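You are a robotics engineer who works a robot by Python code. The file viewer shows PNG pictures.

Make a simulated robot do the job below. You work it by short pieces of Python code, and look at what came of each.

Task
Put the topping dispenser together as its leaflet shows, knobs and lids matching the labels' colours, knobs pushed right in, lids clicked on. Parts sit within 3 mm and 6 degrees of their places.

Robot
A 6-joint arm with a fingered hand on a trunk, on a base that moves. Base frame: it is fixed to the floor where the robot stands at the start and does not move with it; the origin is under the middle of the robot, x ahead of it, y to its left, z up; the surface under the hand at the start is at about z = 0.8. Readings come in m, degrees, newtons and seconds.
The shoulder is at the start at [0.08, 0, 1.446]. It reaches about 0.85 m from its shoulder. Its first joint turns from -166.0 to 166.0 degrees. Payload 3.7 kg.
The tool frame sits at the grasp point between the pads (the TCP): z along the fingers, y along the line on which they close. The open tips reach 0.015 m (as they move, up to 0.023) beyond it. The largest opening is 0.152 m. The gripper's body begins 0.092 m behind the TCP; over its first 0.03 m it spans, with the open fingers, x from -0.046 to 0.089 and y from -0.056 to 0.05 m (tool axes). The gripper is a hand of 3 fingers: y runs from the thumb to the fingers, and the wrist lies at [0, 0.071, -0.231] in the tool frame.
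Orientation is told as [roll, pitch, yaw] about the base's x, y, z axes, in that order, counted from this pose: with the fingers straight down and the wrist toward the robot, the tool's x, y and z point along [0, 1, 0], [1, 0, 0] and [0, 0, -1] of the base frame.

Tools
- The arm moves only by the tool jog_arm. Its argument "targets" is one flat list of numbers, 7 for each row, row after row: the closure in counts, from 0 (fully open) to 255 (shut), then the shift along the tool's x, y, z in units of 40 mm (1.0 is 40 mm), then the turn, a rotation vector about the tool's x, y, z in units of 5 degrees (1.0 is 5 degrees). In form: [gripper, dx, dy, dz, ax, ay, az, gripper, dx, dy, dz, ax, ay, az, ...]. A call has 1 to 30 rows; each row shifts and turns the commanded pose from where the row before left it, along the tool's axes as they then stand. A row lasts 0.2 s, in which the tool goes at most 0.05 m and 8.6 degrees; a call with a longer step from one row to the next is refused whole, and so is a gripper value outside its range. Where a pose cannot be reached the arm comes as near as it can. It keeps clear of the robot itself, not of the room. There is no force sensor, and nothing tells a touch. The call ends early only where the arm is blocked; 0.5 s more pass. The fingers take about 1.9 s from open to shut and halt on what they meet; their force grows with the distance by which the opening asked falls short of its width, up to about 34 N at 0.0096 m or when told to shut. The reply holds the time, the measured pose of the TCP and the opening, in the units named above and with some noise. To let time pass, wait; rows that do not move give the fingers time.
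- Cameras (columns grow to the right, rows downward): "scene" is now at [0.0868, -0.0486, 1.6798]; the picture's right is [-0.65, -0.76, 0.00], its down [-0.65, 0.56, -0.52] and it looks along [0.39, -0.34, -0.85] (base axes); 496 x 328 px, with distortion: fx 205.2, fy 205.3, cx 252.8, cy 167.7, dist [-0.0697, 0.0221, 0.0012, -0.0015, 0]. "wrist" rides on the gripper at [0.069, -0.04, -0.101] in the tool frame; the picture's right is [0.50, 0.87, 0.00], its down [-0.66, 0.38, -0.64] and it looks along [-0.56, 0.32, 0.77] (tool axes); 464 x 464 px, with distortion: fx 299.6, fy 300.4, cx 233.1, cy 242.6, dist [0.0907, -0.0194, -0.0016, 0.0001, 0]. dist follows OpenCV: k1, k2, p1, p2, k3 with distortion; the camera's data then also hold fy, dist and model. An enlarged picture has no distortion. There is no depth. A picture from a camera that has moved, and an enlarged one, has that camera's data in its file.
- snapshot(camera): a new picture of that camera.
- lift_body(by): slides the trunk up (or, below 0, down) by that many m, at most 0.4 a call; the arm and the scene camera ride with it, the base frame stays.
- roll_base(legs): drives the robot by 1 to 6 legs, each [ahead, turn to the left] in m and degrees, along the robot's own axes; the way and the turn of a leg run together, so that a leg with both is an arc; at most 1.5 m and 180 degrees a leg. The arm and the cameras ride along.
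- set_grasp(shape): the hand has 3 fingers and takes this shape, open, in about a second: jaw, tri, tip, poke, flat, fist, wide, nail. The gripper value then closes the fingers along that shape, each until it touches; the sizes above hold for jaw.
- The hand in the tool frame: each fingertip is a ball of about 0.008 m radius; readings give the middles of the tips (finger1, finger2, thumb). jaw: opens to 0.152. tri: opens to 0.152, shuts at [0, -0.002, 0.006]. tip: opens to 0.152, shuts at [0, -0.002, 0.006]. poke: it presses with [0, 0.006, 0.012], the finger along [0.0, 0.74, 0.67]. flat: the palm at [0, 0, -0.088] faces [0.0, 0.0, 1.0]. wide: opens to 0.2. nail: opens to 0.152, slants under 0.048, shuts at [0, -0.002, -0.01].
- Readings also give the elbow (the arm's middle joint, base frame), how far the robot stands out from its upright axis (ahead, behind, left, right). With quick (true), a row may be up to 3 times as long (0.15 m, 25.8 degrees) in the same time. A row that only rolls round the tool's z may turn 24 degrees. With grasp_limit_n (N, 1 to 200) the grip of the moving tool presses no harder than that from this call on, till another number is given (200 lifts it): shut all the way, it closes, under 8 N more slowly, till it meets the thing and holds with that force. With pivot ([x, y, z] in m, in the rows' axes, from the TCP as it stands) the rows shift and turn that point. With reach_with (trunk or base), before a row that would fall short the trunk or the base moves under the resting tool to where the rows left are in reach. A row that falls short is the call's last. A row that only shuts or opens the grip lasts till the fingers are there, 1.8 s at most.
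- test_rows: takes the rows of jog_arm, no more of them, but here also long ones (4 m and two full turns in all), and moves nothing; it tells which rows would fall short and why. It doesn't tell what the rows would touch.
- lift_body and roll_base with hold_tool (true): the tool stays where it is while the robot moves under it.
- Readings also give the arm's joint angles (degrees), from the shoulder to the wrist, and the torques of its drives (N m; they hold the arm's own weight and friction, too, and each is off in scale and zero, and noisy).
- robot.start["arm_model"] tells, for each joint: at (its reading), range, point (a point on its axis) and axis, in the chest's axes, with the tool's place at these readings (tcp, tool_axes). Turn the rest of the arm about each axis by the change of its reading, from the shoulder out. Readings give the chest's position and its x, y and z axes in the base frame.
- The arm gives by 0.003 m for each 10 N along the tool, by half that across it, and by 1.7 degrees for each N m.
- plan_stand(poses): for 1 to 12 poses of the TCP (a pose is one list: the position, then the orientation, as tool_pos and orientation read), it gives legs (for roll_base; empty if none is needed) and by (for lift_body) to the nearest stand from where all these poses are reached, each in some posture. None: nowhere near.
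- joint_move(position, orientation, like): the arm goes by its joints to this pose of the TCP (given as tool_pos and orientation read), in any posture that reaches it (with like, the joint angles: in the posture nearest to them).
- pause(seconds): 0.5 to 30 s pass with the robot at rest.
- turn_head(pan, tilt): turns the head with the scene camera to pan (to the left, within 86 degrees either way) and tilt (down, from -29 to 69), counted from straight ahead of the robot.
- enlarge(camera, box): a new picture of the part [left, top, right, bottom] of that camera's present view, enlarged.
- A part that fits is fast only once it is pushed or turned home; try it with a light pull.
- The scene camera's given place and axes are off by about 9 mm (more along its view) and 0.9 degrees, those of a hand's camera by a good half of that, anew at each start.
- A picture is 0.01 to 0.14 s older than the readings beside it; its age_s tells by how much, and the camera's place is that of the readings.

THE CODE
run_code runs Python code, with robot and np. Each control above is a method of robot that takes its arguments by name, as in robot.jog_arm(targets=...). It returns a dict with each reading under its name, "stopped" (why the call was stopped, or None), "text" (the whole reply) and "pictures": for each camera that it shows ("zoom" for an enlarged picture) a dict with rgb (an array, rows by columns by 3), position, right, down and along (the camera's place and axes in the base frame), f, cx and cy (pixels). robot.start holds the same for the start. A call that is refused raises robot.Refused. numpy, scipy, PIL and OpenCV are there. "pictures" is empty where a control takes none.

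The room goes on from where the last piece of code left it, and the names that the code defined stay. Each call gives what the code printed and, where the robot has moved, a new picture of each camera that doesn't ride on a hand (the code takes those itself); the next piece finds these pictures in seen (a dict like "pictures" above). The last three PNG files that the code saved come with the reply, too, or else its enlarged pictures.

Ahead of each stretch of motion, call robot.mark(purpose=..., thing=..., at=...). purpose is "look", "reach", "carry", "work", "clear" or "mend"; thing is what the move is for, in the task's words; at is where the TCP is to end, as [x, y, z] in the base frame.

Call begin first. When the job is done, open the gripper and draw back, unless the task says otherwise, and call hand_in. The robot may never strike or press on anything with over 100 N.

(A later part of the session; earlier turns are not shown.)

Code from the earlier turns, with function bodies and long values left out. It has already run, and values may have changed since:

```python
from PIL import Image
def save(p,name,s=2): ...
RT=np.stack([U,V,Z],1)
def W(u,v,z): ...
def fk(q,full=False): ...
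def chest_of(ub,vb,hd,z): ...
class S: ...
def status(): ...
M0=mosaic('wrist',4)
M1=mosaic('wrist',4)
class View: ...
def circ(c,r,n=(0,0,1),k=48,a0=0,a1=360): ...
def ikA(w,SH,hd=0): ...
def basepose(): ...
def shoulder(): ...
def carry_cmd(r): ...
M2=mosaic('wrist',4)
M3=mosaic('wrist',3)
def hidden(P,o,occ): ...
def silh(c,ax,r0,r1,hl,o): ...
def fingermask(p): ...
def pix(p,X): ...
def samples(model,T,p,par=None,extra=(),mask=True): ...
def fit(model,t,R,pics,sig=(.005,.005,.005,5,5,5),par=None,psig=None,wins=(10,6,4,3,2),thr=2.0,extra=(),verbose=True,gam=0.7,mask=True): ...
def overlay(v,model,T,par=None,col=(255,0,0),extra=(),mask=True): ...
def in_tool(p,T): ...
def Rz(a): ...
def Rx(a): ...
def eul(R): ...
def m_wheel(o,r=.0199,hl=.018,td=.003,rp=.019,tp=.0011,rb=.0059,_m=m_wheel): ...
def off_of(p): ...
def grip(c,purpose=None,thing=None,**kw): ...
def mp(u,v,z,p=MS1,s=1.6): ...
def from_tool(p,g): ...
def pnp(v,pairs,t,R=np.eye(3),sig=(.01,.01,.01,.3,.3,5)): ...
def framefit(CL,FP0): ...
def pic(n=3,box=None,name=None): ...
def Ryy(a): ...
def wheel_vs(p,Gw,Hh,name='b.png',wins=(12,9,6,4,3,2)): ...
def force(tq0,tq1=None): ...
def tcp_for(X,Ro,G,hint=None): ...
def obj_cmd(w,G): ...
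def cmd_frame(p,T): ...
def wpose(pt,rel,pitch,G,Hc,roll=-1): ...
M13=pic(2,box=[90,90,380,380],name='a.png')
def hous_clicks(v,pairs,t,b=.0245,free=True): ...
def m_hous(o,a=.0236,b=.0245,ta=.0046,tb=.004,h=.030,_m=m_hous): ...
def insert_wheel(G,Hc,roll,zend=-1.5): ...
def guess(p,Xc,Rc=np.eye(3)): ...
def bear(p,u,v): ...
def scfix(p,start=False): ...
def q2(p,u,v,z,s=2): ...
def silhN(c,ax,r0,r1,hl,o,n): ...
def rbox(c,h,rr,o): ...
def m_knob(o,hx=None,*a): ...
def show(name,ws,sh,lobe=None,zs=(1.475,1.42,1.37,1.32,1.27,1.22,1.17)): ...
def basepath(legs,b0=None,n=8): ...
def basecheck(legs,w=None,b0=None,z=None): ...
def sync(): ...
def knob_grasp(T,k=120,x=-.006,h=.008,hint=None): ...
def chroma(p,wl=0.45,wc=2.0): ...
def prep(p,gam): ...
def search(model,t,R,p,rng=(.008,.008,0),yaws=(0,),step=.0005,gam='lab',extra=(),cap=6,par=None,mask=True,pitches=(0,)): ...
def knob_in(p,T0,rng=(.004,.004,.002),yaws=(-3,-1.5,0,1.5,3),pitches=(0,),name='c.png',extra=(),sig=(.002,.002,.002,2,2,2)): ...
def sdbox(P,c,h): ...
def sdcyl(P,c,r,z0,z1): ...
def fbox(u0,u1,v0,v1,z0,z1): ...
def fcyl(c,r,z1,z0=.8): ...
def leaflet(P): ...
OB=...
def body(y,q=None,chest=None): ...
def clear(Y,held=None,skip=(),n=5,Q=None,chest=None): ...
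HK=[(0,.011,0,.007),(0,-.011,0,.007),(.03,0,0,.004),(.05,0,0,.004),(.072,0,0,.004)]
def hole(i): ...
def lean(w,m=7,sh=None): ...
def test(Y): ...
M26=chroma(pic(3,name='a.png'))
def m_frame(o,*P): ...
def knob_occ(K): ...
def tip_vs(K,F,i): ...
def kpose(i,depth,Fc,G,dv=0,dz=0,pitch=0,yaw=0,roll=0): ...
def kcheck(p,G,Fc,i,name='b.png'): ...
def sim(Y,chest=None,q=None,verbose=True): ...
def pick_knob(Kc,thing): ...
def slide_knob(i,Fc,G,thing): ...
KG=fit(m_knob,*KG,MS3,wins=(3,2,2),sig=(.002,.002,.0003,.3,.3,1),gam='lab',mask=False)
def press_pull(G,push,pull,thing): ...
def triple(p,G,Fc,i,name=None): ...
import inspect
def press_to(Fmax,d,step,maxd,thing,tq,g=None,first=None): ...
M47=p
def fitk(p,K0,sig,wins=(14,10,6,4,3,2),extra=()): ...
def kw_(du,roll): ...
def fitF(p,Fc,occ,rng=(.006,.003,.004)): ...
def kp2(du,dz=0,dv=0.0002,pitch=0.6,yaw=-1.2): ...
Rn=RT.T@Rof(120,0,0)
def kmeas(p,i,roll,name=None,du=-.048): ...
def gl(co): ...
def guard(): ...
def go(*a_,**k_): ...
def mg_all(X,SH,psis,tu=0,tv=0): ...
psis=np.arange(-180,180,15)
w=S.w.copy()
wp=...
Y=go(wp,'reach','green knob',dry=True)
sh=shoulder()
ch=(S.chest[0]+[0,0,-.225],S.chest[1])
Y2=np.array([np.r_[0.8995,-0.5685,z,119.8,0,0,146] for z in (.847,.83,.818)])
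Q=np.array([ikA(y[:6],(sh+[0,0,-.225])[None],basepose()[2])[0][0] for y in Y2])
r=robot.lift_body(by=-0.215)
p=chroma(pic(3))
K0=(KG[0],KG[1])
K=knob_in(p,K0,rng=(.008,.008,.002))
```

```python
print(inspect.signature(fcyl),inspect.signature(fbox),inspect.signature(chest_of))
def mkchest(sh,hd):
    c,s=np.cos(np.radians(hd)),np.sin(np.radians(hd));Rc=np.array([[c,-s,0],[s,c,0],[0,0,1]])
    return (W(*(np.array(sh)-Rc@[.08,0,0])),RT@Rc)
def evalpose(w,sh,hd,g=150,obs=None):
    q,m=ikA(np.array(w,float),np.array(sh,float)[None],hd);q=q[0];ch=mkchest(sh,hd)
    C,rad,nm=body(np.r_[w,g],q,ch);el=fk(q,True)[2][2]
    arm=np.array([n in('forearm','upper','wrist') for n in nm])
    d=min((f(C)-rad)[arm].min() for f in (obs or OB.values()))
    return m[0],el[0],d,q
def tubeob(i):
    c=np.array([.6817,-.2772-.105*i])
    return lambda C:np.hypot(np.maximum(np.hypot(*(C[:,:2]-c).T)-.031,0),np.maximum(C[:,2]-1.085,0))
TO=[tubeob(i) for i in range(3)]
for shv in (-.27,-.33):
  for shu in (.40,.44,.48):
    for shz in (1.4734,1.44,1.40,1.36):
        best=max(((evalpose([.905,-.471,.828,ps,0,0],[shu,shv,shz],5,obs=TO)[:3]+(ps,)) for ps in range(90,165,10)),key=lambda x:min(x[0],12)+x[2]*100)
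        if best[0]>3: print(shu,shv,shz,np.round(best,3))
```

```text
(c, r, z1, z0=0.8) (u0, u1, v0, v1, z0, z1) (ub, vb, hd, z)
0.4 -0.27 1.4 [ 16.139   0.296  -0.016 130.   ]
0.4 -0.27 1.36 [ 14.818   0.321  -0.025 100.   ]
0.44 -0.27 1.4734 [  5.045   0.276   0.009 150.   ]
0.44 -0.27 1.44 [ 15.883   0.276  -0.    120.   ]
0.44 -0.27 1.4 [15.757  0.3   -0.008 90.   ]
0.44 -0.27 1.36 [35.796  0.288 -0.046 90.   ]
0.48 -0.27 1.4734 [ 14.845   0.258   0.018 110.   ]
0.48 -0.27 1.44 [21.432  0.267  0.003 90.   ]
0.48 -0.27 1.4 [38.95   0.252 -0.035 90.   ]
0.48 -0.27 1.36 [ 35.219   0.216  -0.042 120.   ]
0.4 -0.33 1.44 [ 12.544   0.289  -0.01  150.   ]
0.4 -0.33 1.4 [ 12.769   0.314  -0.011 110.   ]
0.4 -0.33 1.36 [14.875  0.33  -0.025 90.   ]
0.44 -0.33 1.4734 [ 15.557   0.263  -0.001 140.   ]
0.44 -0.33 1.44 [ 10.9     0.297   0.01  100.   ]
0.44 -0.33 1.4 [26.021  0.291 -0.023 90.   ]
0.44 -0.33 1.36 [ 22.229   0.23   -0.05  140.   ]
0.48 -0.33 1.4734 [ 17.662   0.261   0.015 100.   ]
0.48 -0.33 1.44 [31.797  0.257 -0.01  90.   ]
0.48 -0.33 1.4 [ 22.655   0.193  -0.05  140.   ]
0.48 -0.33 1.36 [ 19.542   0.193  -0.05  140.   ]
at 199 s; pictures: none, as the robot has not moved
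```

```python
Kc=cmd_frame(p,K);print(Kc[0],eul(Kc[1]))
g=knob_grasp(Kc,x=-.0062,h=.0068);print(g)
go([np.r_[g+[0,0,.015,0,0,0],150,0.018],np.r_[g,156,0.012]],'reach','green knob',blend=0.5)
p=chroma(pic(2,box=[90,60,410,380]));K=knob_in(p,guess(p,*Kc),sig=(.002,.002,.002,.7,.7,2));print(Rn@in_tool(p,K)[0])
```

```text
[ 0.9023 -0.5711  0.8125] [ 0.2043 -0.2782  0.2458]
[  0.8961  -0.5712   0.8193 120.2458   0.       0.    ]
rows 4 ikerr 0.0000 margins [147.  72.  38. 135.  47.  39.] maxstep [0. 0. 2. 0. 2. 1.] elbow minz 1.07 qend [ -17.   52.   40.  -29.  -64. -131.]
elbow x min 0.358
cmd [  0.8961  -0.5712   0.8193 120.2458   0.       0.    ] meas-cmd mm/deg [ 4.4  1.8 -1.2  0.1 -0.3  0.1] width 0.0595 q [ -16.8   53.8   36.3  -29.4  -62.1 -130.1] 
tips [[0.032, 0.0189, 0.0056], [-0.0332, 0.0193, 0.006], [0.001, -0.0383, 0.0062]] chest [ 0.2653 -0.3015  1.257 ] tq [1.0, 15.8, 1.86, 6.84, -0.77, 0.68, -0.01] out [0.751, 0.268, 0.304, 0.304]
fit [ 0.9049 -0.5705  0.8121] shift mm [-0.4 -0.5  0.7] turn [0.  0.1 0.1] +- [0.2 0.2 0.3 0.6 0.4 0.3]  n 242/267 med 0.16
rpy [0.3096 0.1815 0.426 ] in hand [-0.0054 -0.0026  0.0067]
[ 0.006   0.0004 -0.0067]
at 201 s; pictures: scene, c.png
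```

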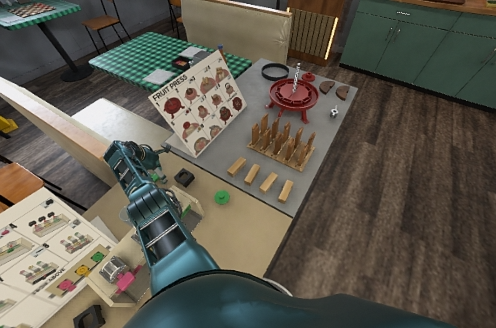

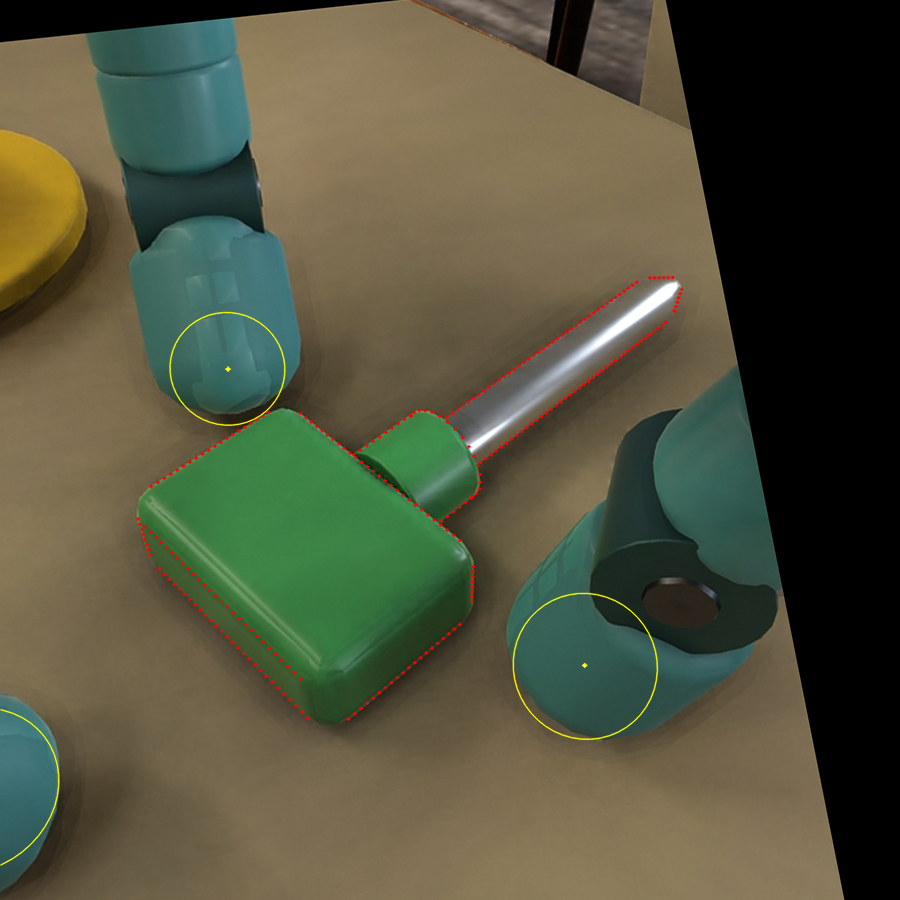

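```python
Kc=cmd_frame(p,K)
grip(194,grasp_limit_n=10)
p=chroma(pic(3,box=[90,60,410,380]));M66=p
K=knob_in(p,guess(p,*Kc),sig=(.002,.002,.002,1.5,1.5,2));G66=in_tool(p,K);print(Rn@G66[0])
```

```text
cmd [  0.8961  -0.5712   0.8193 120.2458   0.       0.    ] meas-cmd mm/deg [ 4.5  1.8 -1.   0.1 -0.2 -0. ] width 0.0412 q [ -16.8   53.7   36.5  -29.5  -62.1 -130. ] 
tips [[0.0137, 0.0086, 0.0009], [-0.024, 0.0135, 0.005], [0.0005, -0.0291, 0.0055]] chest [ 0.2653 -0.3015  1.257 ] tq [0.52, 16.43, 1.72, 6.19, -0.68, 0.7, 0.04] out [0.746, 0.268, 0.304, 0.304]
fit [ 0.903  -0.5719  0.8125] shift mm [-0.2 -0.8  0.9] turn [-0.   0.4  0.7] +- [0.2 0.2 0.4 0.7 0.4 0.3]  n 186/205 med 0.12
rpy [0.2804 0.533  1.0933] in hand [-0.003  -0.0027  0.0064]
[ 0.0039 -0.0009 -0.0064]
at 202 s; pictures: scene, c.png
```

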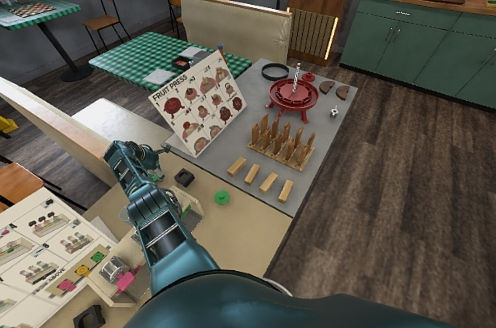

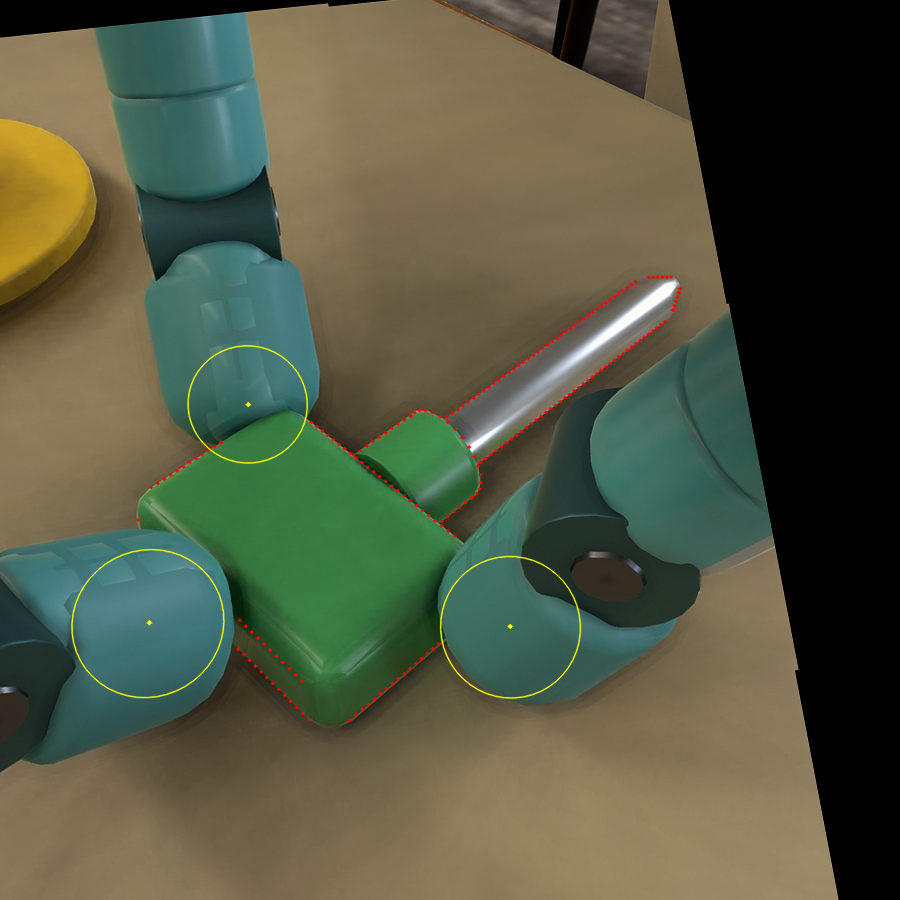

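```python
robot.mark(purpose='carry',thing='green knob',at=[float(x) for x in W(.896,-.571,1.034)])
r=robot.lift_body(by=0.2155);carry_cmd(r);status()
Fc=(np.array([0.6825,-0.3815,0.9520]),np.eye(3))
wt=kpose(2,-.009,Fc,G66);print(wt)
wp=[np.r_[0.70,-0.53,1.025,wt[3],wt[4],wt[5],194,.05],np.r_[wt+[-.004,-.003,.05,0,0,0],194,.04],np.r_[wt+[-.003,0,.012,0,0,0],194,.015],np.r_[wt,194,.008]]
Y=go(wp,'carry','green knob',dry=True);clear(Y,held=(G66,HK),n=7)
```

```text
cmd [  0.8962  -0.5702   1.0355 120.2457  -0.006    0.0035] meas-cmd mm/deg [ 4.3 -0.7 -2.3  0.1 -0.1  0. ] width 0.0398 q [ -16.8   53.8   36.2  -29.5  -61.9 -129.9] 
tips [[0.0137, 0.0086, 0.0009], [-0.0248, 0.0133, 0.0062], [0.0005, -0.0291, 0.0055]] chest [ 0.2654 -0.3005  1.4733] tq [0.35, 15.59, 1.56, 6.66, -0.51, 0.6, -0.08] out [0.746, 0.268, 0.304, 0.304]
[  0.5708  -0.4856   0.9494 119.1924   0.2017  -0.2188]
rows 14 ikerr 0.0000 margins [147.  53.  18. 136.  26.  25.] maxstep [ 1.  9. 17.  1.  7.  4.] elbow minz 1.13 qend [ -13.  -13.  121.  -25.  -76. -141.]
elbow x min 0.039
clear: ['h2/held 7@14', 'top/held 17@14', 'h2/finger 37@7', 'k1/finger 43@14', 'wallR/finger 48@14', 'wallR/held 53@14', 'h1/finger 54@14']
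at 205 s; pictures: scene
```

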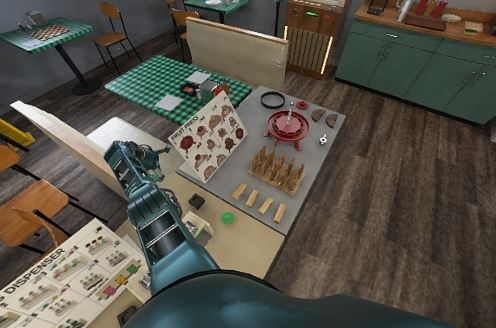

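```python
go(wp,'carry','green knob')
p=chroma(pic(3));M67=p
K=knob_in(p,from_tool(p,G66),rng=(.002,.002,.001),yaws=(-2,-1,0,1,2),pitches=(-2,0,2),name=None,sig=(.002,.001,.001,1,1,1))
F=fitF(p,Fc,knob_occ(K));tip_vs(K,F,2)
overlay(overlay(View(p,K[0]+K[1]@[.055,0.04,0],0.2,size=1100),m_knob,K),m_frame,F,col=(0,0,255),extra=knob_occ(K)).save('b.png')
G67=in_tool(p,K);Fc67=cmd_frame(p,F);print(Fc67[0],eul(Fc67[1]))
```

```text
rows 14 ikerr 0.0000 margins [147.  53.  18. 136.  26.  25.] maxstep [ 1.  9. 17.  1.  7.  4.] elbow minz 1.13 qend [ -13.  -13.  121.  -25.  -76. -141.]
elbow x min 0.039
cmd [  0.5708  -0.4856   0.9494 119.1924   0.2017  -0.2188] meas-cmd mm/deg [ 4.1 -0.7 -2.3  0.1 -0.1  0.2] width 0.0395 q [ -13.3  -12.4  120.   -25.3  -76.2 -140.7] 
tips [[0.014, 0.0077, 0.0021], [-0.0248, 0.0133, 0.0062], [0.0005, -0.0291, 0.0055]] chest [ 0.2651 -0.3004  1.4733] tq [0.21, 1.88, 2.08, 6.32, -0.62, 0.89, 0.01] out [0.428, 0.268, 0.304, 0.304]
fit [ 0.576  -0.488   0.9403] shift mm [-0.  -0.3  0.4] turn [ 0.1 -0.9 -0.8] +- [0.2 0.3 0.4 0.8 0.7 0.4]  n 164/206 med 0.40
rpy [0.0171 1.2918 1.197 ] in hand [-0.0029 -0.0029  0.007 ]
fit [ 0.6808 -0.3821  0.9514] shift mm [-0.4 -0.3  0.3] turn [-0.1  0.1  0.1] +- [0.2 0.2 0.1 0.1 0.1 0.1]  n 538/808 med 0.42
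tip - hole (mm) [-6.1   0.74 -4.07] rel rpy [0.12 1.01 1.15]
[ 0.6795 -0.3808  0.9538] [-0.0681  0.1243  0.0606]
at 209 s; pictures: scene, b.png
```

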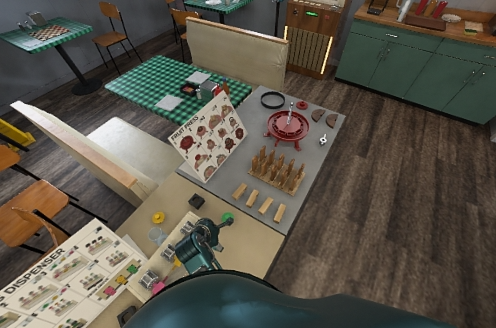

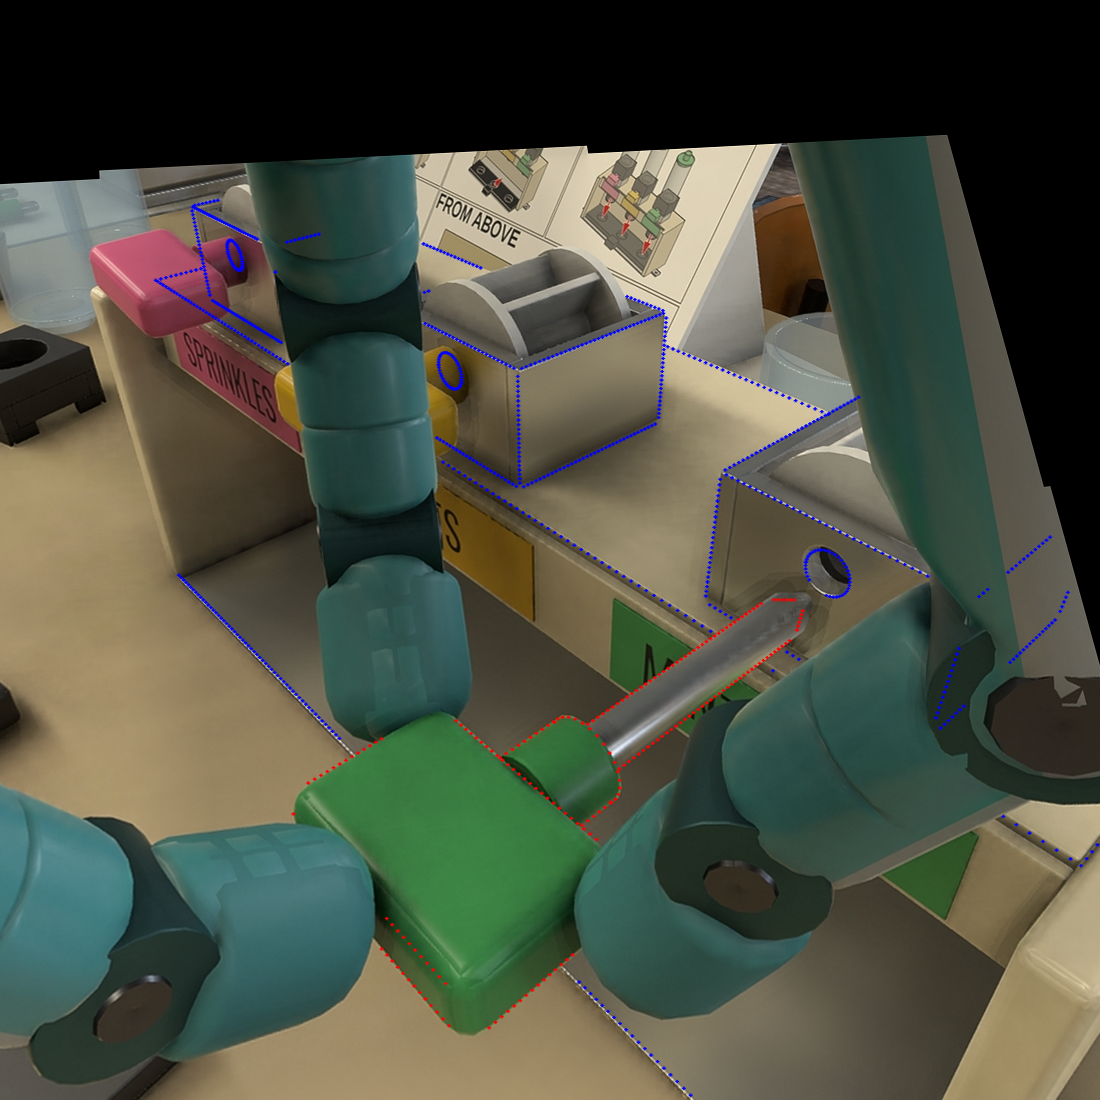

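```python
K=fitk(p,K,(.002,.001,.001,1,2,2),wins=(8,6,4,3,2));print(eul(K[1]));tip_vs(K,F,2);G67=in_tool(p,K)
Fc=(Fc67[0]+[.001,0,0],Fc67[1])
go([np.r_[kpose(2,-.002,Fc,G67),194,.004]],'carry','green knob',wmax=1)
p=chroma(pic(3,box=[40,40,400,400]));M68=p
K=fitk(p,from_tool(p,G67),(.002,.001,.001,1,2,2),wins=(8,6,4,3,2))
F=fitF(p,Fc,knob_occ(K));tip_vs(K,F,2)
overlay(overlay(View(p,K[0]+K[1]@[.055,0.01,0],0.12,size=900),m_knob,K),m_frame,F,col=(0,0,255),extra=knob_occ(K)).save('b.png')
G68=in_tool(p,K);Fc68=cmd_frame(p,F);print(Fc68[0])
```

```text
fit [ 0.576  -0.4879  0.9402] shift mm [ 0.   0.1 -0.2] turn [-0.1 -1.9 -1.2] +- [0.2 0.2 0.4 0.7 0.5 0.3]  n 193/206 med 0.20
[-0.1423 -0.6458  0.0178]
tip - hole (mm) [-6.07 -0.73 -1.68] rel rpy [-0.03 -0.93 -0.03]
rows 4 ikerr 0.0000 margins [150.  53.  26. 138.  37.  31.] maxstep [0. 1. 0. 0. 1. 0.] elbow minz 1.13 qend [ -14.  -11.  120.  -26.  -78. -141.]
elbow x min 0.040
cmd [  0.576   -0.4849   0.9524 119.2223  -0.7257  -0.1883] meas-cmd mm/deg [ 3.   1.3  0.4 -0.1  0.1  0.1] width 0.0398 q [ -14.4  -11.   120.   -26.   -78.5 -140.8] 
tips [[0.014, 0.0077, 0.0021], [-0.0248, 0.0133, 0.0062], [0.0005, -0.0291, 0.0055]] chest [ 0.265  -0.3004  1.4733] tq [0.6, 2.15, 2.15, 7.11, -0.65, 0.86, 0.1] out [0.431, 0.268, 0.304, 0.304]
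fit [ 0.5814 -0.4867  0.9446] shift mm [ 0.   0.1 -0. ] turn [-0.   0.3 -0.1] +- [0.2 0.2 0.3 0.6 0.4 0.2]  n 194/207 med 0.18
fit [ 0.681  -0.3837  0.9525] shift mm [0.3 0.  0. ] turn [-0.   0.1  0. ] +- [0.2 0.2 0.2 0.1 0.1 0.1]  n 378/586 med 0.30
tip - hole (mm) [-0.87  1.94  0.02] rel rpy [-0.01  0.22 -0.15]
[ 0.6794 -0.3828  0.9533]
at 210 s; pictures: scene, b.png
```

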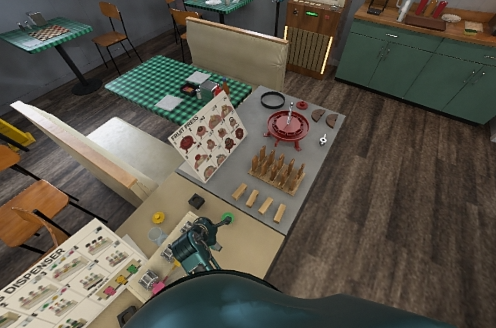

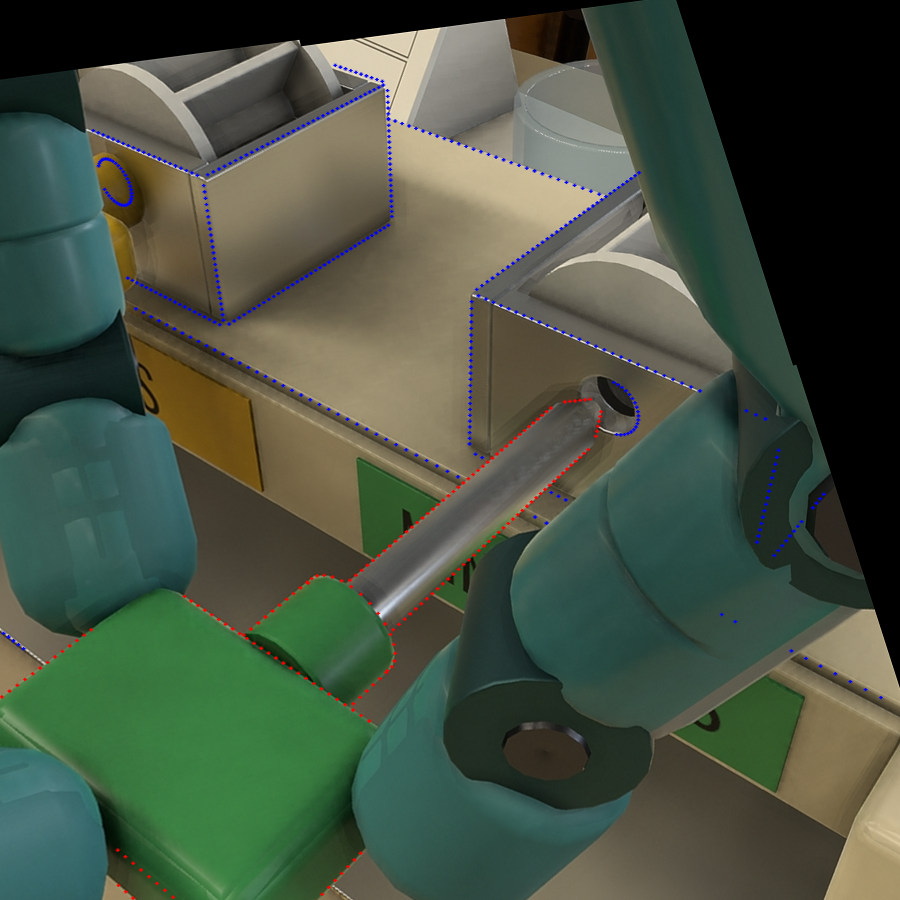

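```python
Fc=Fc68;tq=S.r['joint torques']
go([np.r_[kpose(2,.0005,Fc,G68,dv=.0005),194,.002],np.r_[kpose(2,.012,Fc,G68,dz=-.0002),194,.004]],'carry','green knob',blend=0.4,wmax=1);Fv=force(tq);print('F',Fv)
if Fv[0]>-3.5:
    go([np.r_[kpose(2,.030,Fc,G68,dz=-.0003),194,.007],np.r_[kpose(2,.043,Fc,G68,dz=-.0003),194,.005]],'carry','green knob',blend=0.4,wmax=1);print('F',force(tq))
p=chroma(pic(3,box=[60,60,400,400]));M69=p
im,K,F,Wl=triple(p,G68,Fc,2)
Image.fromarray(np.asarray(im)).save('b.png');print(Rn@in_tool(p,K)[0])
```

```text
rows 5 ikerr 0.0000 margins [150.  55.  27. 138.  37.  31.] maxstep [0. 1. 1. 0. 0. 0.] elbow minz 1.13 qend [ -14.   -9.  118.  -26.  -78. -141.]
elbow x min 0.049
cmd [  0.5888  -0.487    0.9518 119.3711  -0.5086  -0.1784] meas-cmd mm/deg [ 3.9  0.5 -1.5  0.1 -0.2  0.1] width 0.039 q [ -14.7   -8.7  117.7  -26.   -78.6 -140.6] 
tips [[0.014, 0.0077, 0.0021], [-0.0248, 0.0133, 0.0062], [0.0005, -0.0291, 0.0055]] chest [ 0.2651 -0.3002  1.4733] tq [0.97, 3.07, 1.68, 6.27, -0.85, 1.12, 0.06] out [0.444, 0.268, 0.304, 0.304]
F [-1.4  2.7  3.1]
rows 6 ikerr 0.0000 margins [147.  57.  29. 137.  36.  31.] maxstep [1. 1. 1. 0. 0. 0.] elbow minz 1.13 qend [ -17.   -4.  113.  -27.  -79. -139.]
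elbow x min 0.060
cmd [  0.6198  -0.4869   0.9516 119.3711  -0.5086  -0.1784] meas-cmd mm/deg [ 3.6  1.8  0.4 -0.1 -0.2  0. ] width 0.0395 q [ -17.1   -3.8  112.7  -27.2  -79.6 -138.5] 
tips [[0.014, 0.0077, 0.0021], [-0.0248, 0.0133, 0.0062], [0.0005, -0.0291, 0.0055]] chest [ 0.2651 -0.3001  1.4733] tq [0.12, 4.84, 1.97, 6.52, -0.76, 0.96, 0.09] out [0.469, 0.268, 0.304, 0.304]
F [-1.3  1.2 -0. ]
collar [-8.8 -0.2 -0.5] rpy [-0.1 -0.   0.8] wheel [ 0.4  0.4 -1. ] [-0.4 -0.2  0.1]
[ 0.004  -0.001  -0.0072]
at 213 s; pictures: scene, b.png
```

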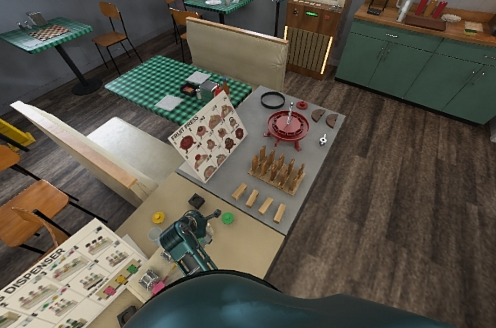

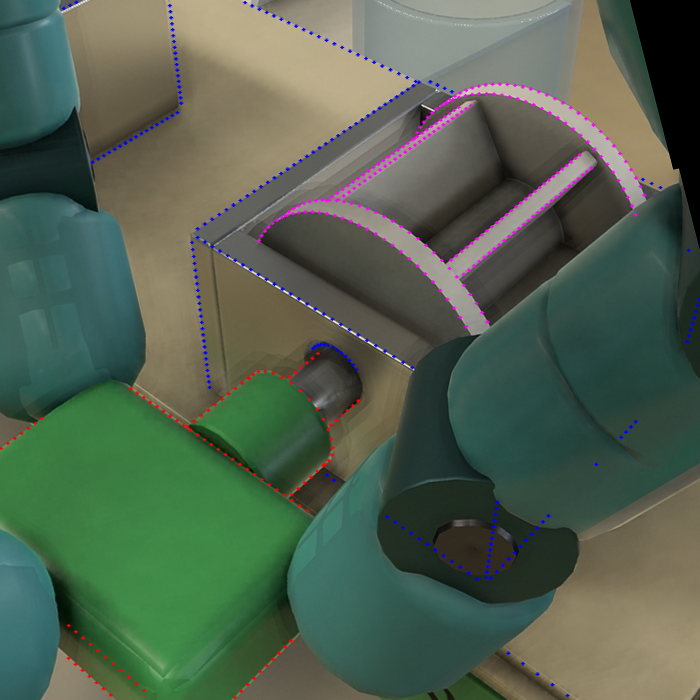

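```python
t,R=obj_cmd(S.w,G68);col=t+R@[.0238,0,0]
def kp3(du,yaw=-.5):
    R2=R@Rz(yaw);c=col+np.array([du,-.0001,0.0002])
    return tcp_for(c-R2@[.0238,0,0],R2,G68)
go([np.r_[kp3(.003),194,.002],np.r_[kp3(.0098),194,.002]],'work','green knob',blend=0.3,wmax=0.6);print('F',force(tq))
p=chroma(pic(2,box=[60,60,400,400]));M70=p;K,F,im=kmeas(p,2,0,'a.png',du=-.0485)
```

```text
rows 6 ikerr 0.0000 margins [147.  62.  34. 136.  35.  33.] maxstep [0. 0. 0. 0. 0. 0.] elbow minz 1.13 qend [ -17.   -3.  112.  -28.  -80. -138.]
elbow x min 0.089
cmd [  0.6296  -0.4868   0.9518 118.8711  -0.5093  -0.1757] meas-cmd mm/deg [ 3.1  0.  -1.6 -0.1 -0.3 -0. ] width 0.0402 q [ -17.7   -2.3  111.1  -27.7  -80.  -137.6] 
tips [[0.014, 0.0077, 0.0021], [-0.0248, 0.0133, 0.0062], [0.0005, -0.0291, 0.0055]] chest [ 0.2651 -0.3012  1.4726] tq [0.35, 5.89, 2.01, 7.03, -0.61, 1.65, 0.22] out [0.476, 0.268, 0.304, 0.304]
F [-3.7  2.2  0.1]
fit [ 0.6821 -0.3817  0.9533] shift mm [-0.3 -0.   0.3] turn [-0.  -0.1 -0.1] +- [0.1 0.1 0.1 0.1 0.  0.1]  n 509/712 med 0.45
fit [ 0.6343 -0.487   0.9447] shift mm [ 0.6 -0.3 -0.2] turn [-0.3  0.   0.3] +- [0.2 0.2 0.4 1.4 0.6 0.5]  n 99/110 med 0.26
roll.. [-0.3  0.   0.3] collar [-0.5 -0.3 -0.2] in hand [ 3.8 -0.7 -7.1]
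at 215 s; pictures: scene, a.png
```

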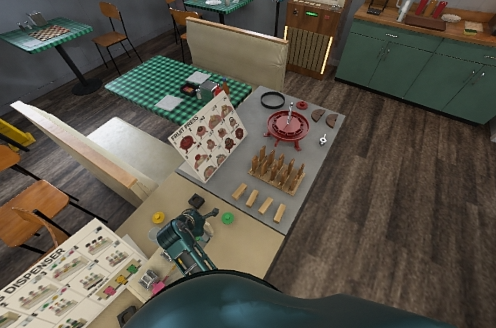

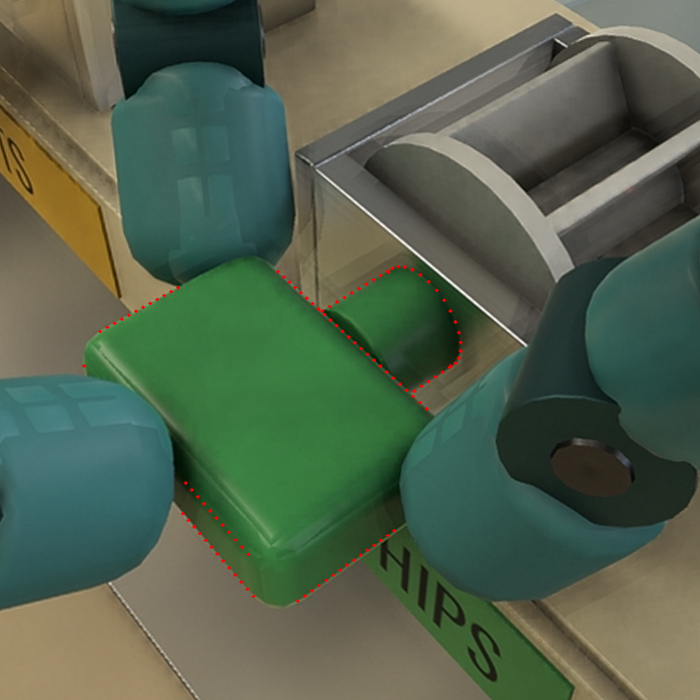

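```python
go([np.r_[S.w+[-.0016,0,0,0,0,0],194,.002]],'clear','green knob')
grip(172)
p=chroma(pic(2,box=[60,60,400,400]));M71=p;K,F,im=kmeas(p,2,0,None,du=-.048)
ims=[]
for q_,X_ in ((M47,[.66,-.025,.82]),(M26,[.66,-.025,.82]),(M26,[.705,-.125,.82]),(M0,[.66,-.025,.82]),(M0,[.705,-.125,.82]),(M2,[.705,-.125,.82]),(M2,[.66,-.025,.82]),(M1,[.66,-.025,.82]),(M1,[.705,-.125,.82]),(M3,[.66,-.025,.82]),(M3,[.705,-.125,.82]),(M13,[.66,-.025,.82])):
    try: ims.append(np.asarray(View(q_,np.array(X_),0.13,size=450,gamma=0.6).im))
    except Exception as e: ims.append(np.zeros((450,450,3),np.uint8))
Image.fromarray(np.vstack([np.hstack(ims[i:i+4]) for i in (0,4,8)])).save('a.png')
```

```text
rows 3 ikerr 0.0000 margins [147.  63.  35. 136.  35.  34.] maxstep [0. 0. 0. 0. 0. 0.] elbow minz 1.13 qend [ -17.   -3.  112.  -28.  -80. -138.]
elbow x min 0.096
cmd [  0.628   -0.4868   0.9518 118.8711  -0.5093  -0.1757] meas-cmd mm/deg [ 4.5  0.1 -2.   0.1 -0.2  0. ] width 0.0408 q [ -17.6   -2.4  111.1  -27.7  -79.9 -137.6] 
tips [[0.014, 0.0077, 0.0021], [-0.0248, 0.0133, 0.0062], [0.0005, -0.0291, 0.0055]] chest [ 0.2654 -0.3011  1.4726] tq [0.26, 4.36, 1.56, 6.38, -0.65, 1.1, 0.14] out [0.476, 0.268, 0.304, 0.304]
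cmd [  0.628   -0.4868   0.9518 118.8711  -0.5093  -0.1757] meas-cmd mm/deg [ 5.5  0.2 -1.4 -0.  -0.2  0. ] width 0.0474 q [ -17.6   -2.3  111.1  -27.7  -79.9 -137.6] 
tips [[0.0243, 0.0143, 0.0043], [-0.0278, 0.0163, 0.0061], [-0.0006, -0.0321, 0.0068]] chest [ 0.2656 -0.3014  1.4739] tq [-0.05, 4.76, 1.86, 6.4, -0.68, 0.71, 0.01] out [0.479, 0.268, 0.304, 0.304]
fit [ 0.6813 -0.382   0.9509] shift mm [ 0.1 -0.   0.2] turn [ 0.1 -0.1 -0.1] +- [0.1 0.1 0.1 0.1 0.1 0. ]  n 476/706 med 0.42
fit [ 0.633  -0.4877  0.9422] shift mm [-0.1 -0.8 -0.3] turn [-1.5 -0.3 -0. ] +- [0.1 0.3 0.3 1.5 0.6 0.5]  n 115/163 med 0.42
roll.. [-1.5 -0.3 -0. ] collar [-0.7 -0.8 -0.3] in hand [ 3.5  0.8 -7.8]
at 218 s; pictures: scene, a.png
```

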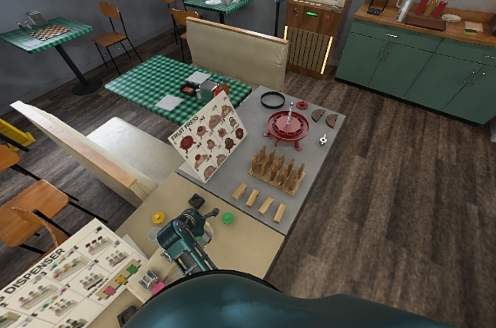

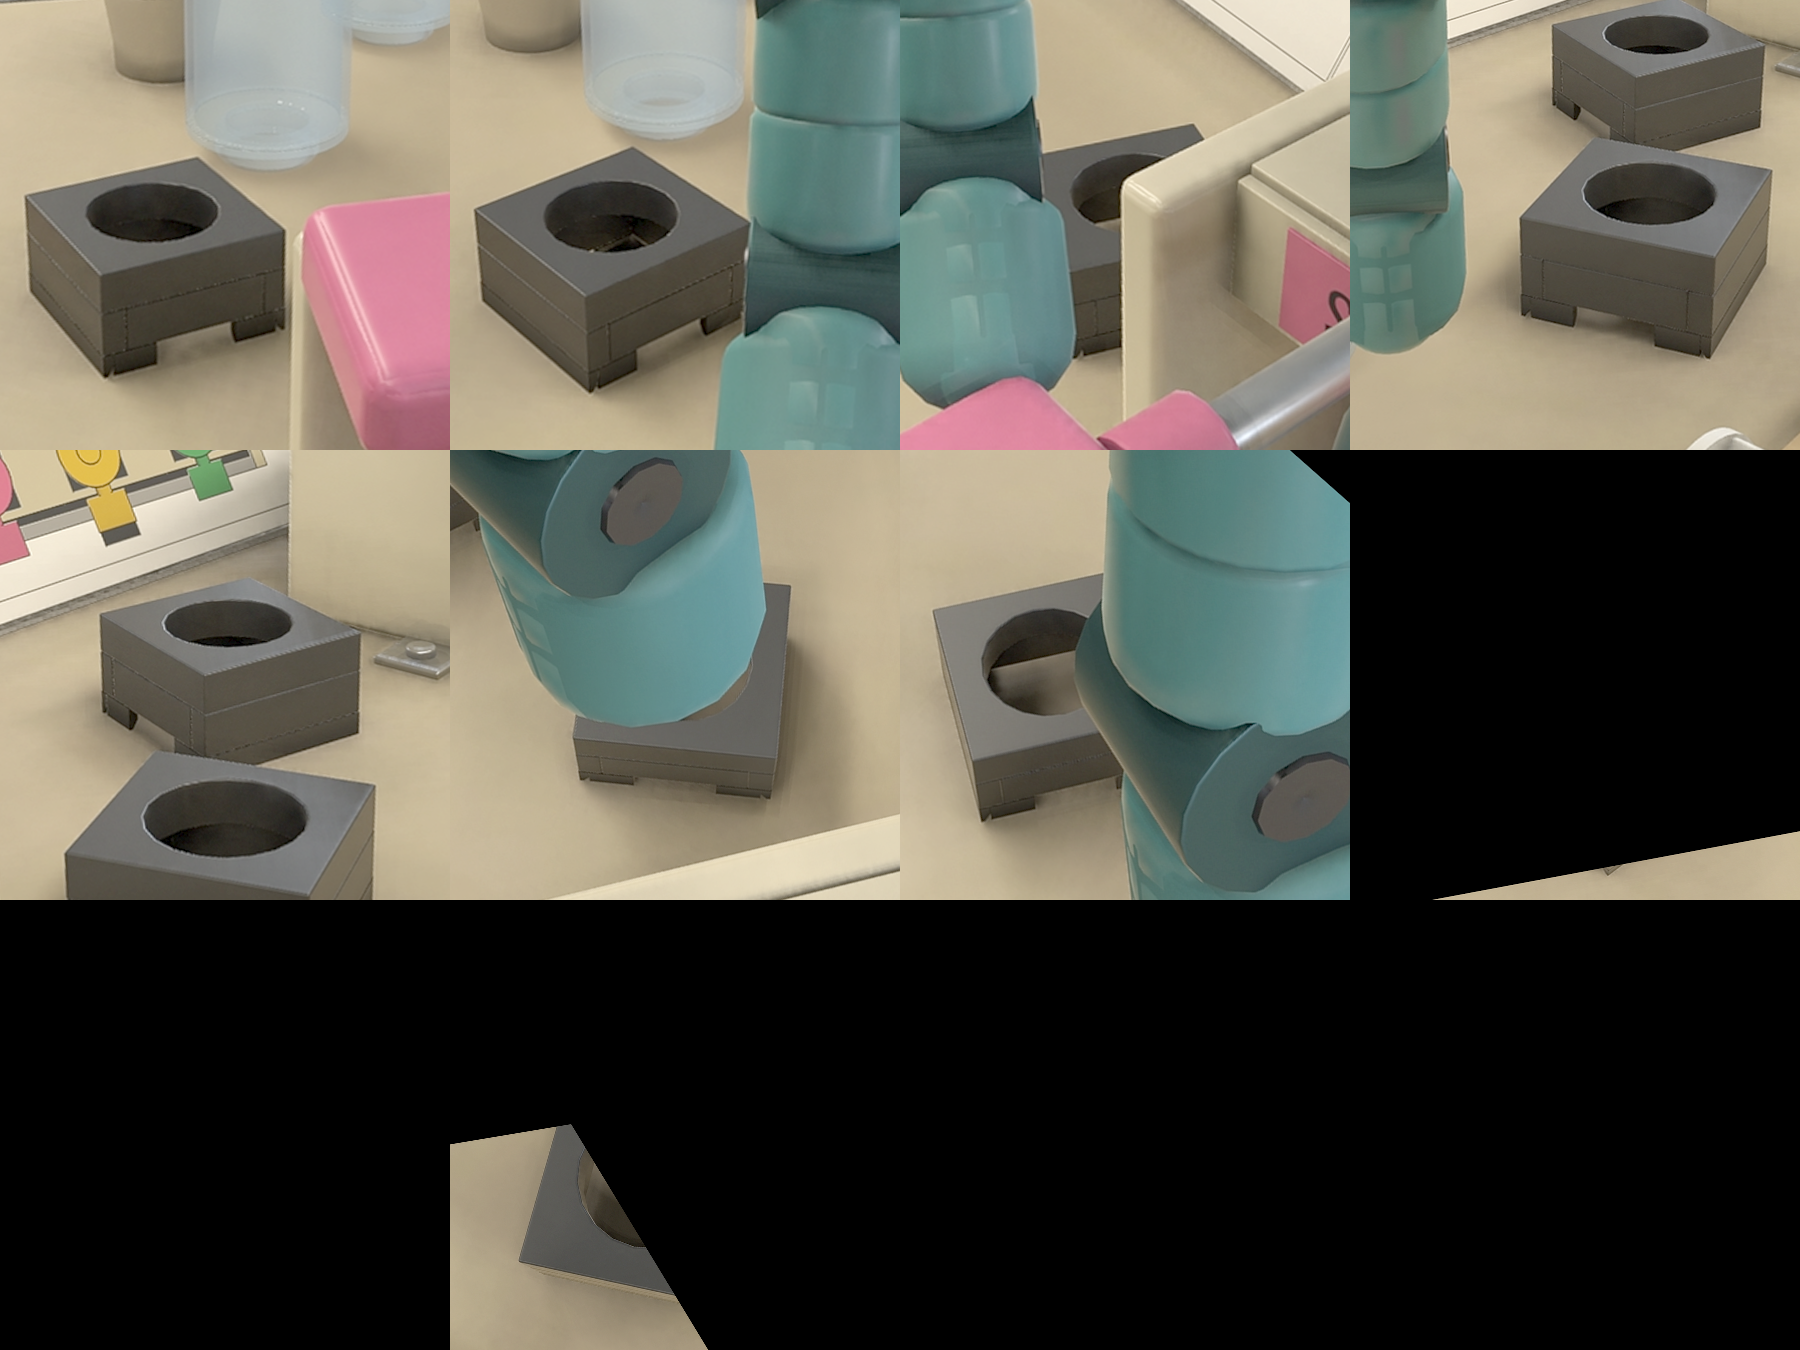

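```python
CP=[.0265,.0275,.031,.0175,.012,.007]
def m_cap(o,*P):
    a,b,H,rh,nw,hs=P if P else CP;Ln=np.linspace
    cs=[Ln([t*a,-b*.95,0],[t*a,b*.95,0],40) for t in(1,-1)]+[Ln([-a*.95,t*b,0],[a*.95,t*b,0],40) for t in(1,-1)]+[circ([0,0,0],rh,k=64)]
    cs+=[Ln([t*a,q*b,-H*.04],[t*a,q*b,-H*.85],22) for t in(1,-1) for q in(1,-1)]
    cs+=[Ln([-a*.9,t*b,-H],[a*.9,t*b,-H],40) for t in(1,-1)]
    cs+=[Ln([t*a,q*(nw+.001),-H],[t*a,q*(b-.003),-H],10) for t in(1,-1) for q in(1,-1)]
    cs+=[Ln([t*a,-nw*.9,-H+hs],[t*a,nw*.9,-H+hs],16) for t in(1,-1)]+[Ln([t*a,q*nw,-H+hs*.15],[t*a,q*nw,-H+hs*.85],5) for t in(1,-1) for q in(1,-1)]
    occ=[('box',np.array([0,0,-(H-hs)/2]),[a,b,(H-hs)/2])]+[('box',np.array([0,q*(b+nw)/2,-H+hs/2]),[a,(b-nw)/2,hs/2]) for q in(1,-1)]
    return cs,occ
def capfind(p,X,yaws,rng=(.015,.015,.002),extra=(),step=.001):
    prep(p,0.6)
    T=search(m_cap,np.array(X,float),np.eye(3),p,rng,yaws,step=step,gam=0.6,extra=extra)
    return fit(m_cap,*T,p,wins=(6,4,3,2),sig=(.003,.003,.002,.7,.7,4),gam=0.6,extra=extra)
res=[];ims=[]
for q_,X_,y0 in ((M47,[.66,-.025,.836],110),(M26,[.66,-.025,.836],110),(M0,[.66,-.025,.836],110),(M0,[.705,-.125,.836],75)):
    T=capfind(q_,X_,np.arange(y0-20,y0+21,4));print(eul(T[1]));res.append(T)
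    ims.append(np.asarray(overlay(View(q_,T[0]-[0,0,.012],0.1,size=700,gamma=0.6),m_cap,T).im))
Image.fromarray(np.vstack([np.hstack(ims[:2]),np.hstack(ims[2:])])).save('a.png')
```

```text
fit [ 0.6473 -0.0392  0.8356] shift mm [ 0.3  0.8 -0.4] turn [-0.7 -0.  -2.8] +- [0.5 1.9 1.  0.4 0.5 1.1]  n 194/377 med 0.43
[  0.2084   0.6421 107.2065]
fit [ 0.646  -0.0336  0.8357] shift mm [-0.   0.4 -0.3] turn [-0.2 -0.4  1.7] +- [0.7 1.6 1.1 0.4 0.6 0.9]  n 126/328 med 0.52
[ -0.3216   0.2431 103.6597]
fit [ 0.6457 -0.0258  0.8371] shift mm [-0.3  0.2  0.1] turn [-0.1  0.   0. ] +- [0.9 1.2 0.8 0.3 0.5 0.9]  n 139/377 med 0.33
[  0.0581   0.1075 106.0348]
fit [ 0.7025 -0.1232  0.8373] shift mm [ 1.5 -2.2 -0.7] turn [-0.   0.3 -1.5] +- [0.8 1.1 0.6 0.2 0.2 0.5]  n 309/377 med 0.25
[ 0.2462  0.1221 69.5051]
at 218 s; pictures: a.png
```

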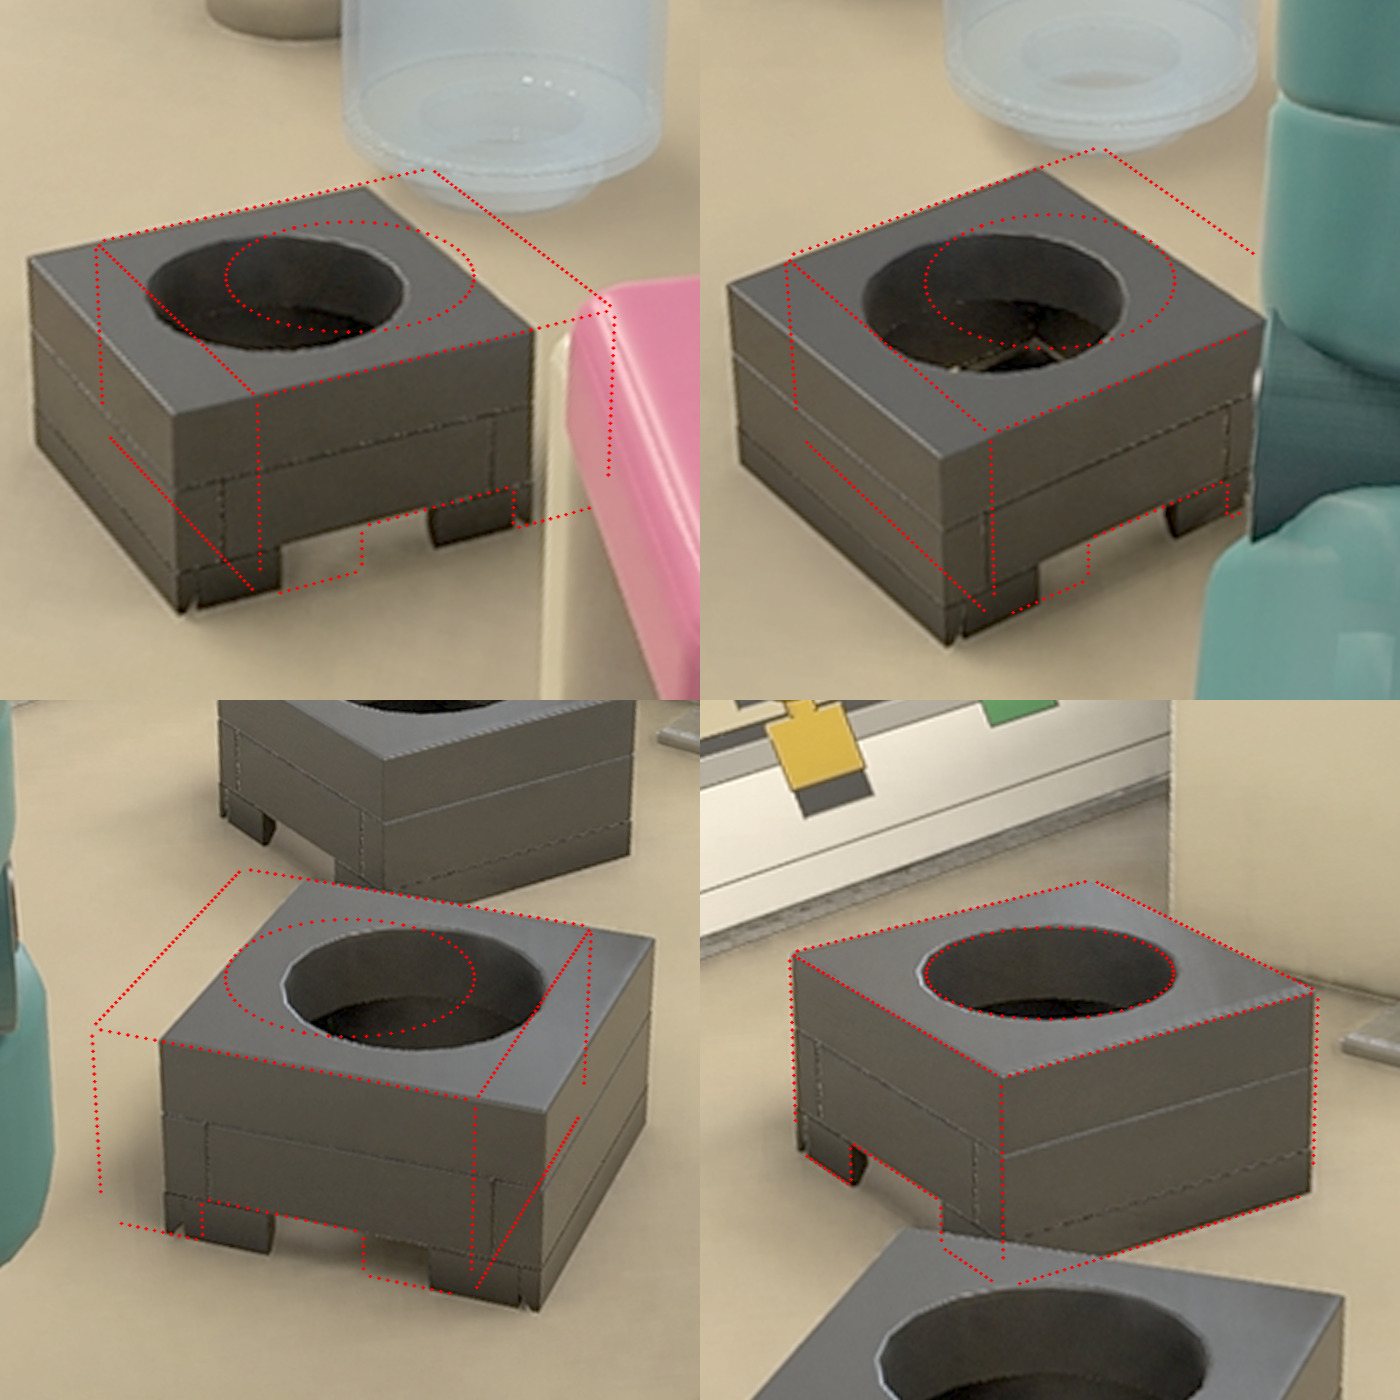

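```python
res=[];ims=[]
for q_,X_,y0 in ((M47,[.635,-.04,.836],107),(M26,[.635,-.037,.836],107),(M0,[.635,-.035,.836],107),(M67,[.635,-.037,.836],107),(M0,[.7025,-.1232,.837],70)):
    T=capfind(q_,X_,np.arange(y0-6,y0+7,3),rng=(.008,.008,.002));print(eul(T[1]))
    o=fit(m_cap,*T,q_,par=CP,psig=[.001]*6,wins=(4,3,2,2),sig=(.003,.003,.001,.5,.5,4),gam=0.6);res.append(o)
print(res[0])
```

```text
fit [ 0.6368 -0.0383  0.8333] shift mm [ 0.8  0.7 -0.7] turn [-0.4  0.  -1. ] +- [0.2 1.3 0.7 0.3 0.3 0.4]  n 357/377 med 0.21
[  0.1365   0.4104 105.9532]
fit [ 0.6368 -0.0383  0.8333] shift mm [-0.  0.  0.] turn [-0.1 -0.  -0. ] +- [0.3 1.6 0.8 0.4 0.3 0.4] [26.4  27.38 31.25 18.   11.75  7.04] n 373/377 med 0.07
fit [ 0.637  -0.0352  0.8349] shift mm [ 1.  -0.2 -0.1] turn [-0.3 -0.2 -1.1] +- [0.3 1.  0.7 0.3 0.3 0.3]  n 325/351 med 0.14
[ -0.0634   0.3761 105.8526]
fit [ 0.6369 -0.0352  0.835 ] shift mm [-0. -0.  0.] turn [-0.1 -0.1 -0. ] +- [0.5 1.3 0.9 0.4 0.3 0.4] [26.45 27.43 31.16 18.01 11.97  7.08] n 351/352 med 0.07
fit [ 0.6371 -0.0294  0.8364] shift mm [-0.9  1.6  1.4] turn [-0.3  0.4 -1.1] +- [0.5 0.7 0.5 0.3 0.3 0.3]  n 315/377 med 0.38
[  0.4727   0.1462 105.8901]
fit [ 0.6371 -0.0295  0.8365] shift mm [ 0.  -0.1  0.1] turn [ 0.1  0.1 -0. ] +- [0.9 1.3 0.8 0.3 0.2 0.3] [26.51 27.43 31.41 18.13 11.6   7.08] n 370/377 med 0.26
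fit [ 0.6359 -0.0399  0.8346] shift mm [ 0.9  1.1 -0.4] turn [-0.4 -0.1 -1.2] +- [0.3 1.7 0.7 0.3 0.3 0.5]  n 370/377 med 0.16
[  0.0159   0.3737 105.7954]
fit [ 0.6358 -0.0398  0.8346] shift mm [-0.  0.  0.] turn [-0.  -0.  -0.1] +- [0.4 1.9 0.8 0.4 0.3 0.6] [26.35 27.34 31.15 17.86 11.71  6.98] n 373/377 med 0.08
fit [ 0.7036 -0.1248  0.8365] shift mm [0.1 0.4 0.5] turn [-0.1  0.2 -0.4] +- [0.8 1.1 0.6 0.3 0.2 0.5]  n 328/377 med 0.31
[ 0.1512  0.1459 69.5729]
fit [ 0.7036 -0.1247  0.8365] shift mm [-0.   0.   0.1] turn [-0.  -0.   0.1] +- [1.1 1.5 0.8 0.2 0.3 0.5] [26.43 27.35 31.28 17.98 12.04  7.13] n 355/377 med 0.17
(array([ 0.6368, -0.0383,  0.8333]), array([[-0.2744, -0.9616, -0.0003],
       [ 0.9616, -0.2744,  0.0086],
       [-0.0083,  0.0021,  1.    ]]), array([0.0264, 0.0274, 0.0312, 0.018 , 0.0117, 0.007 ]))
at 218 s; pictures: none, as the robot has not moved
```

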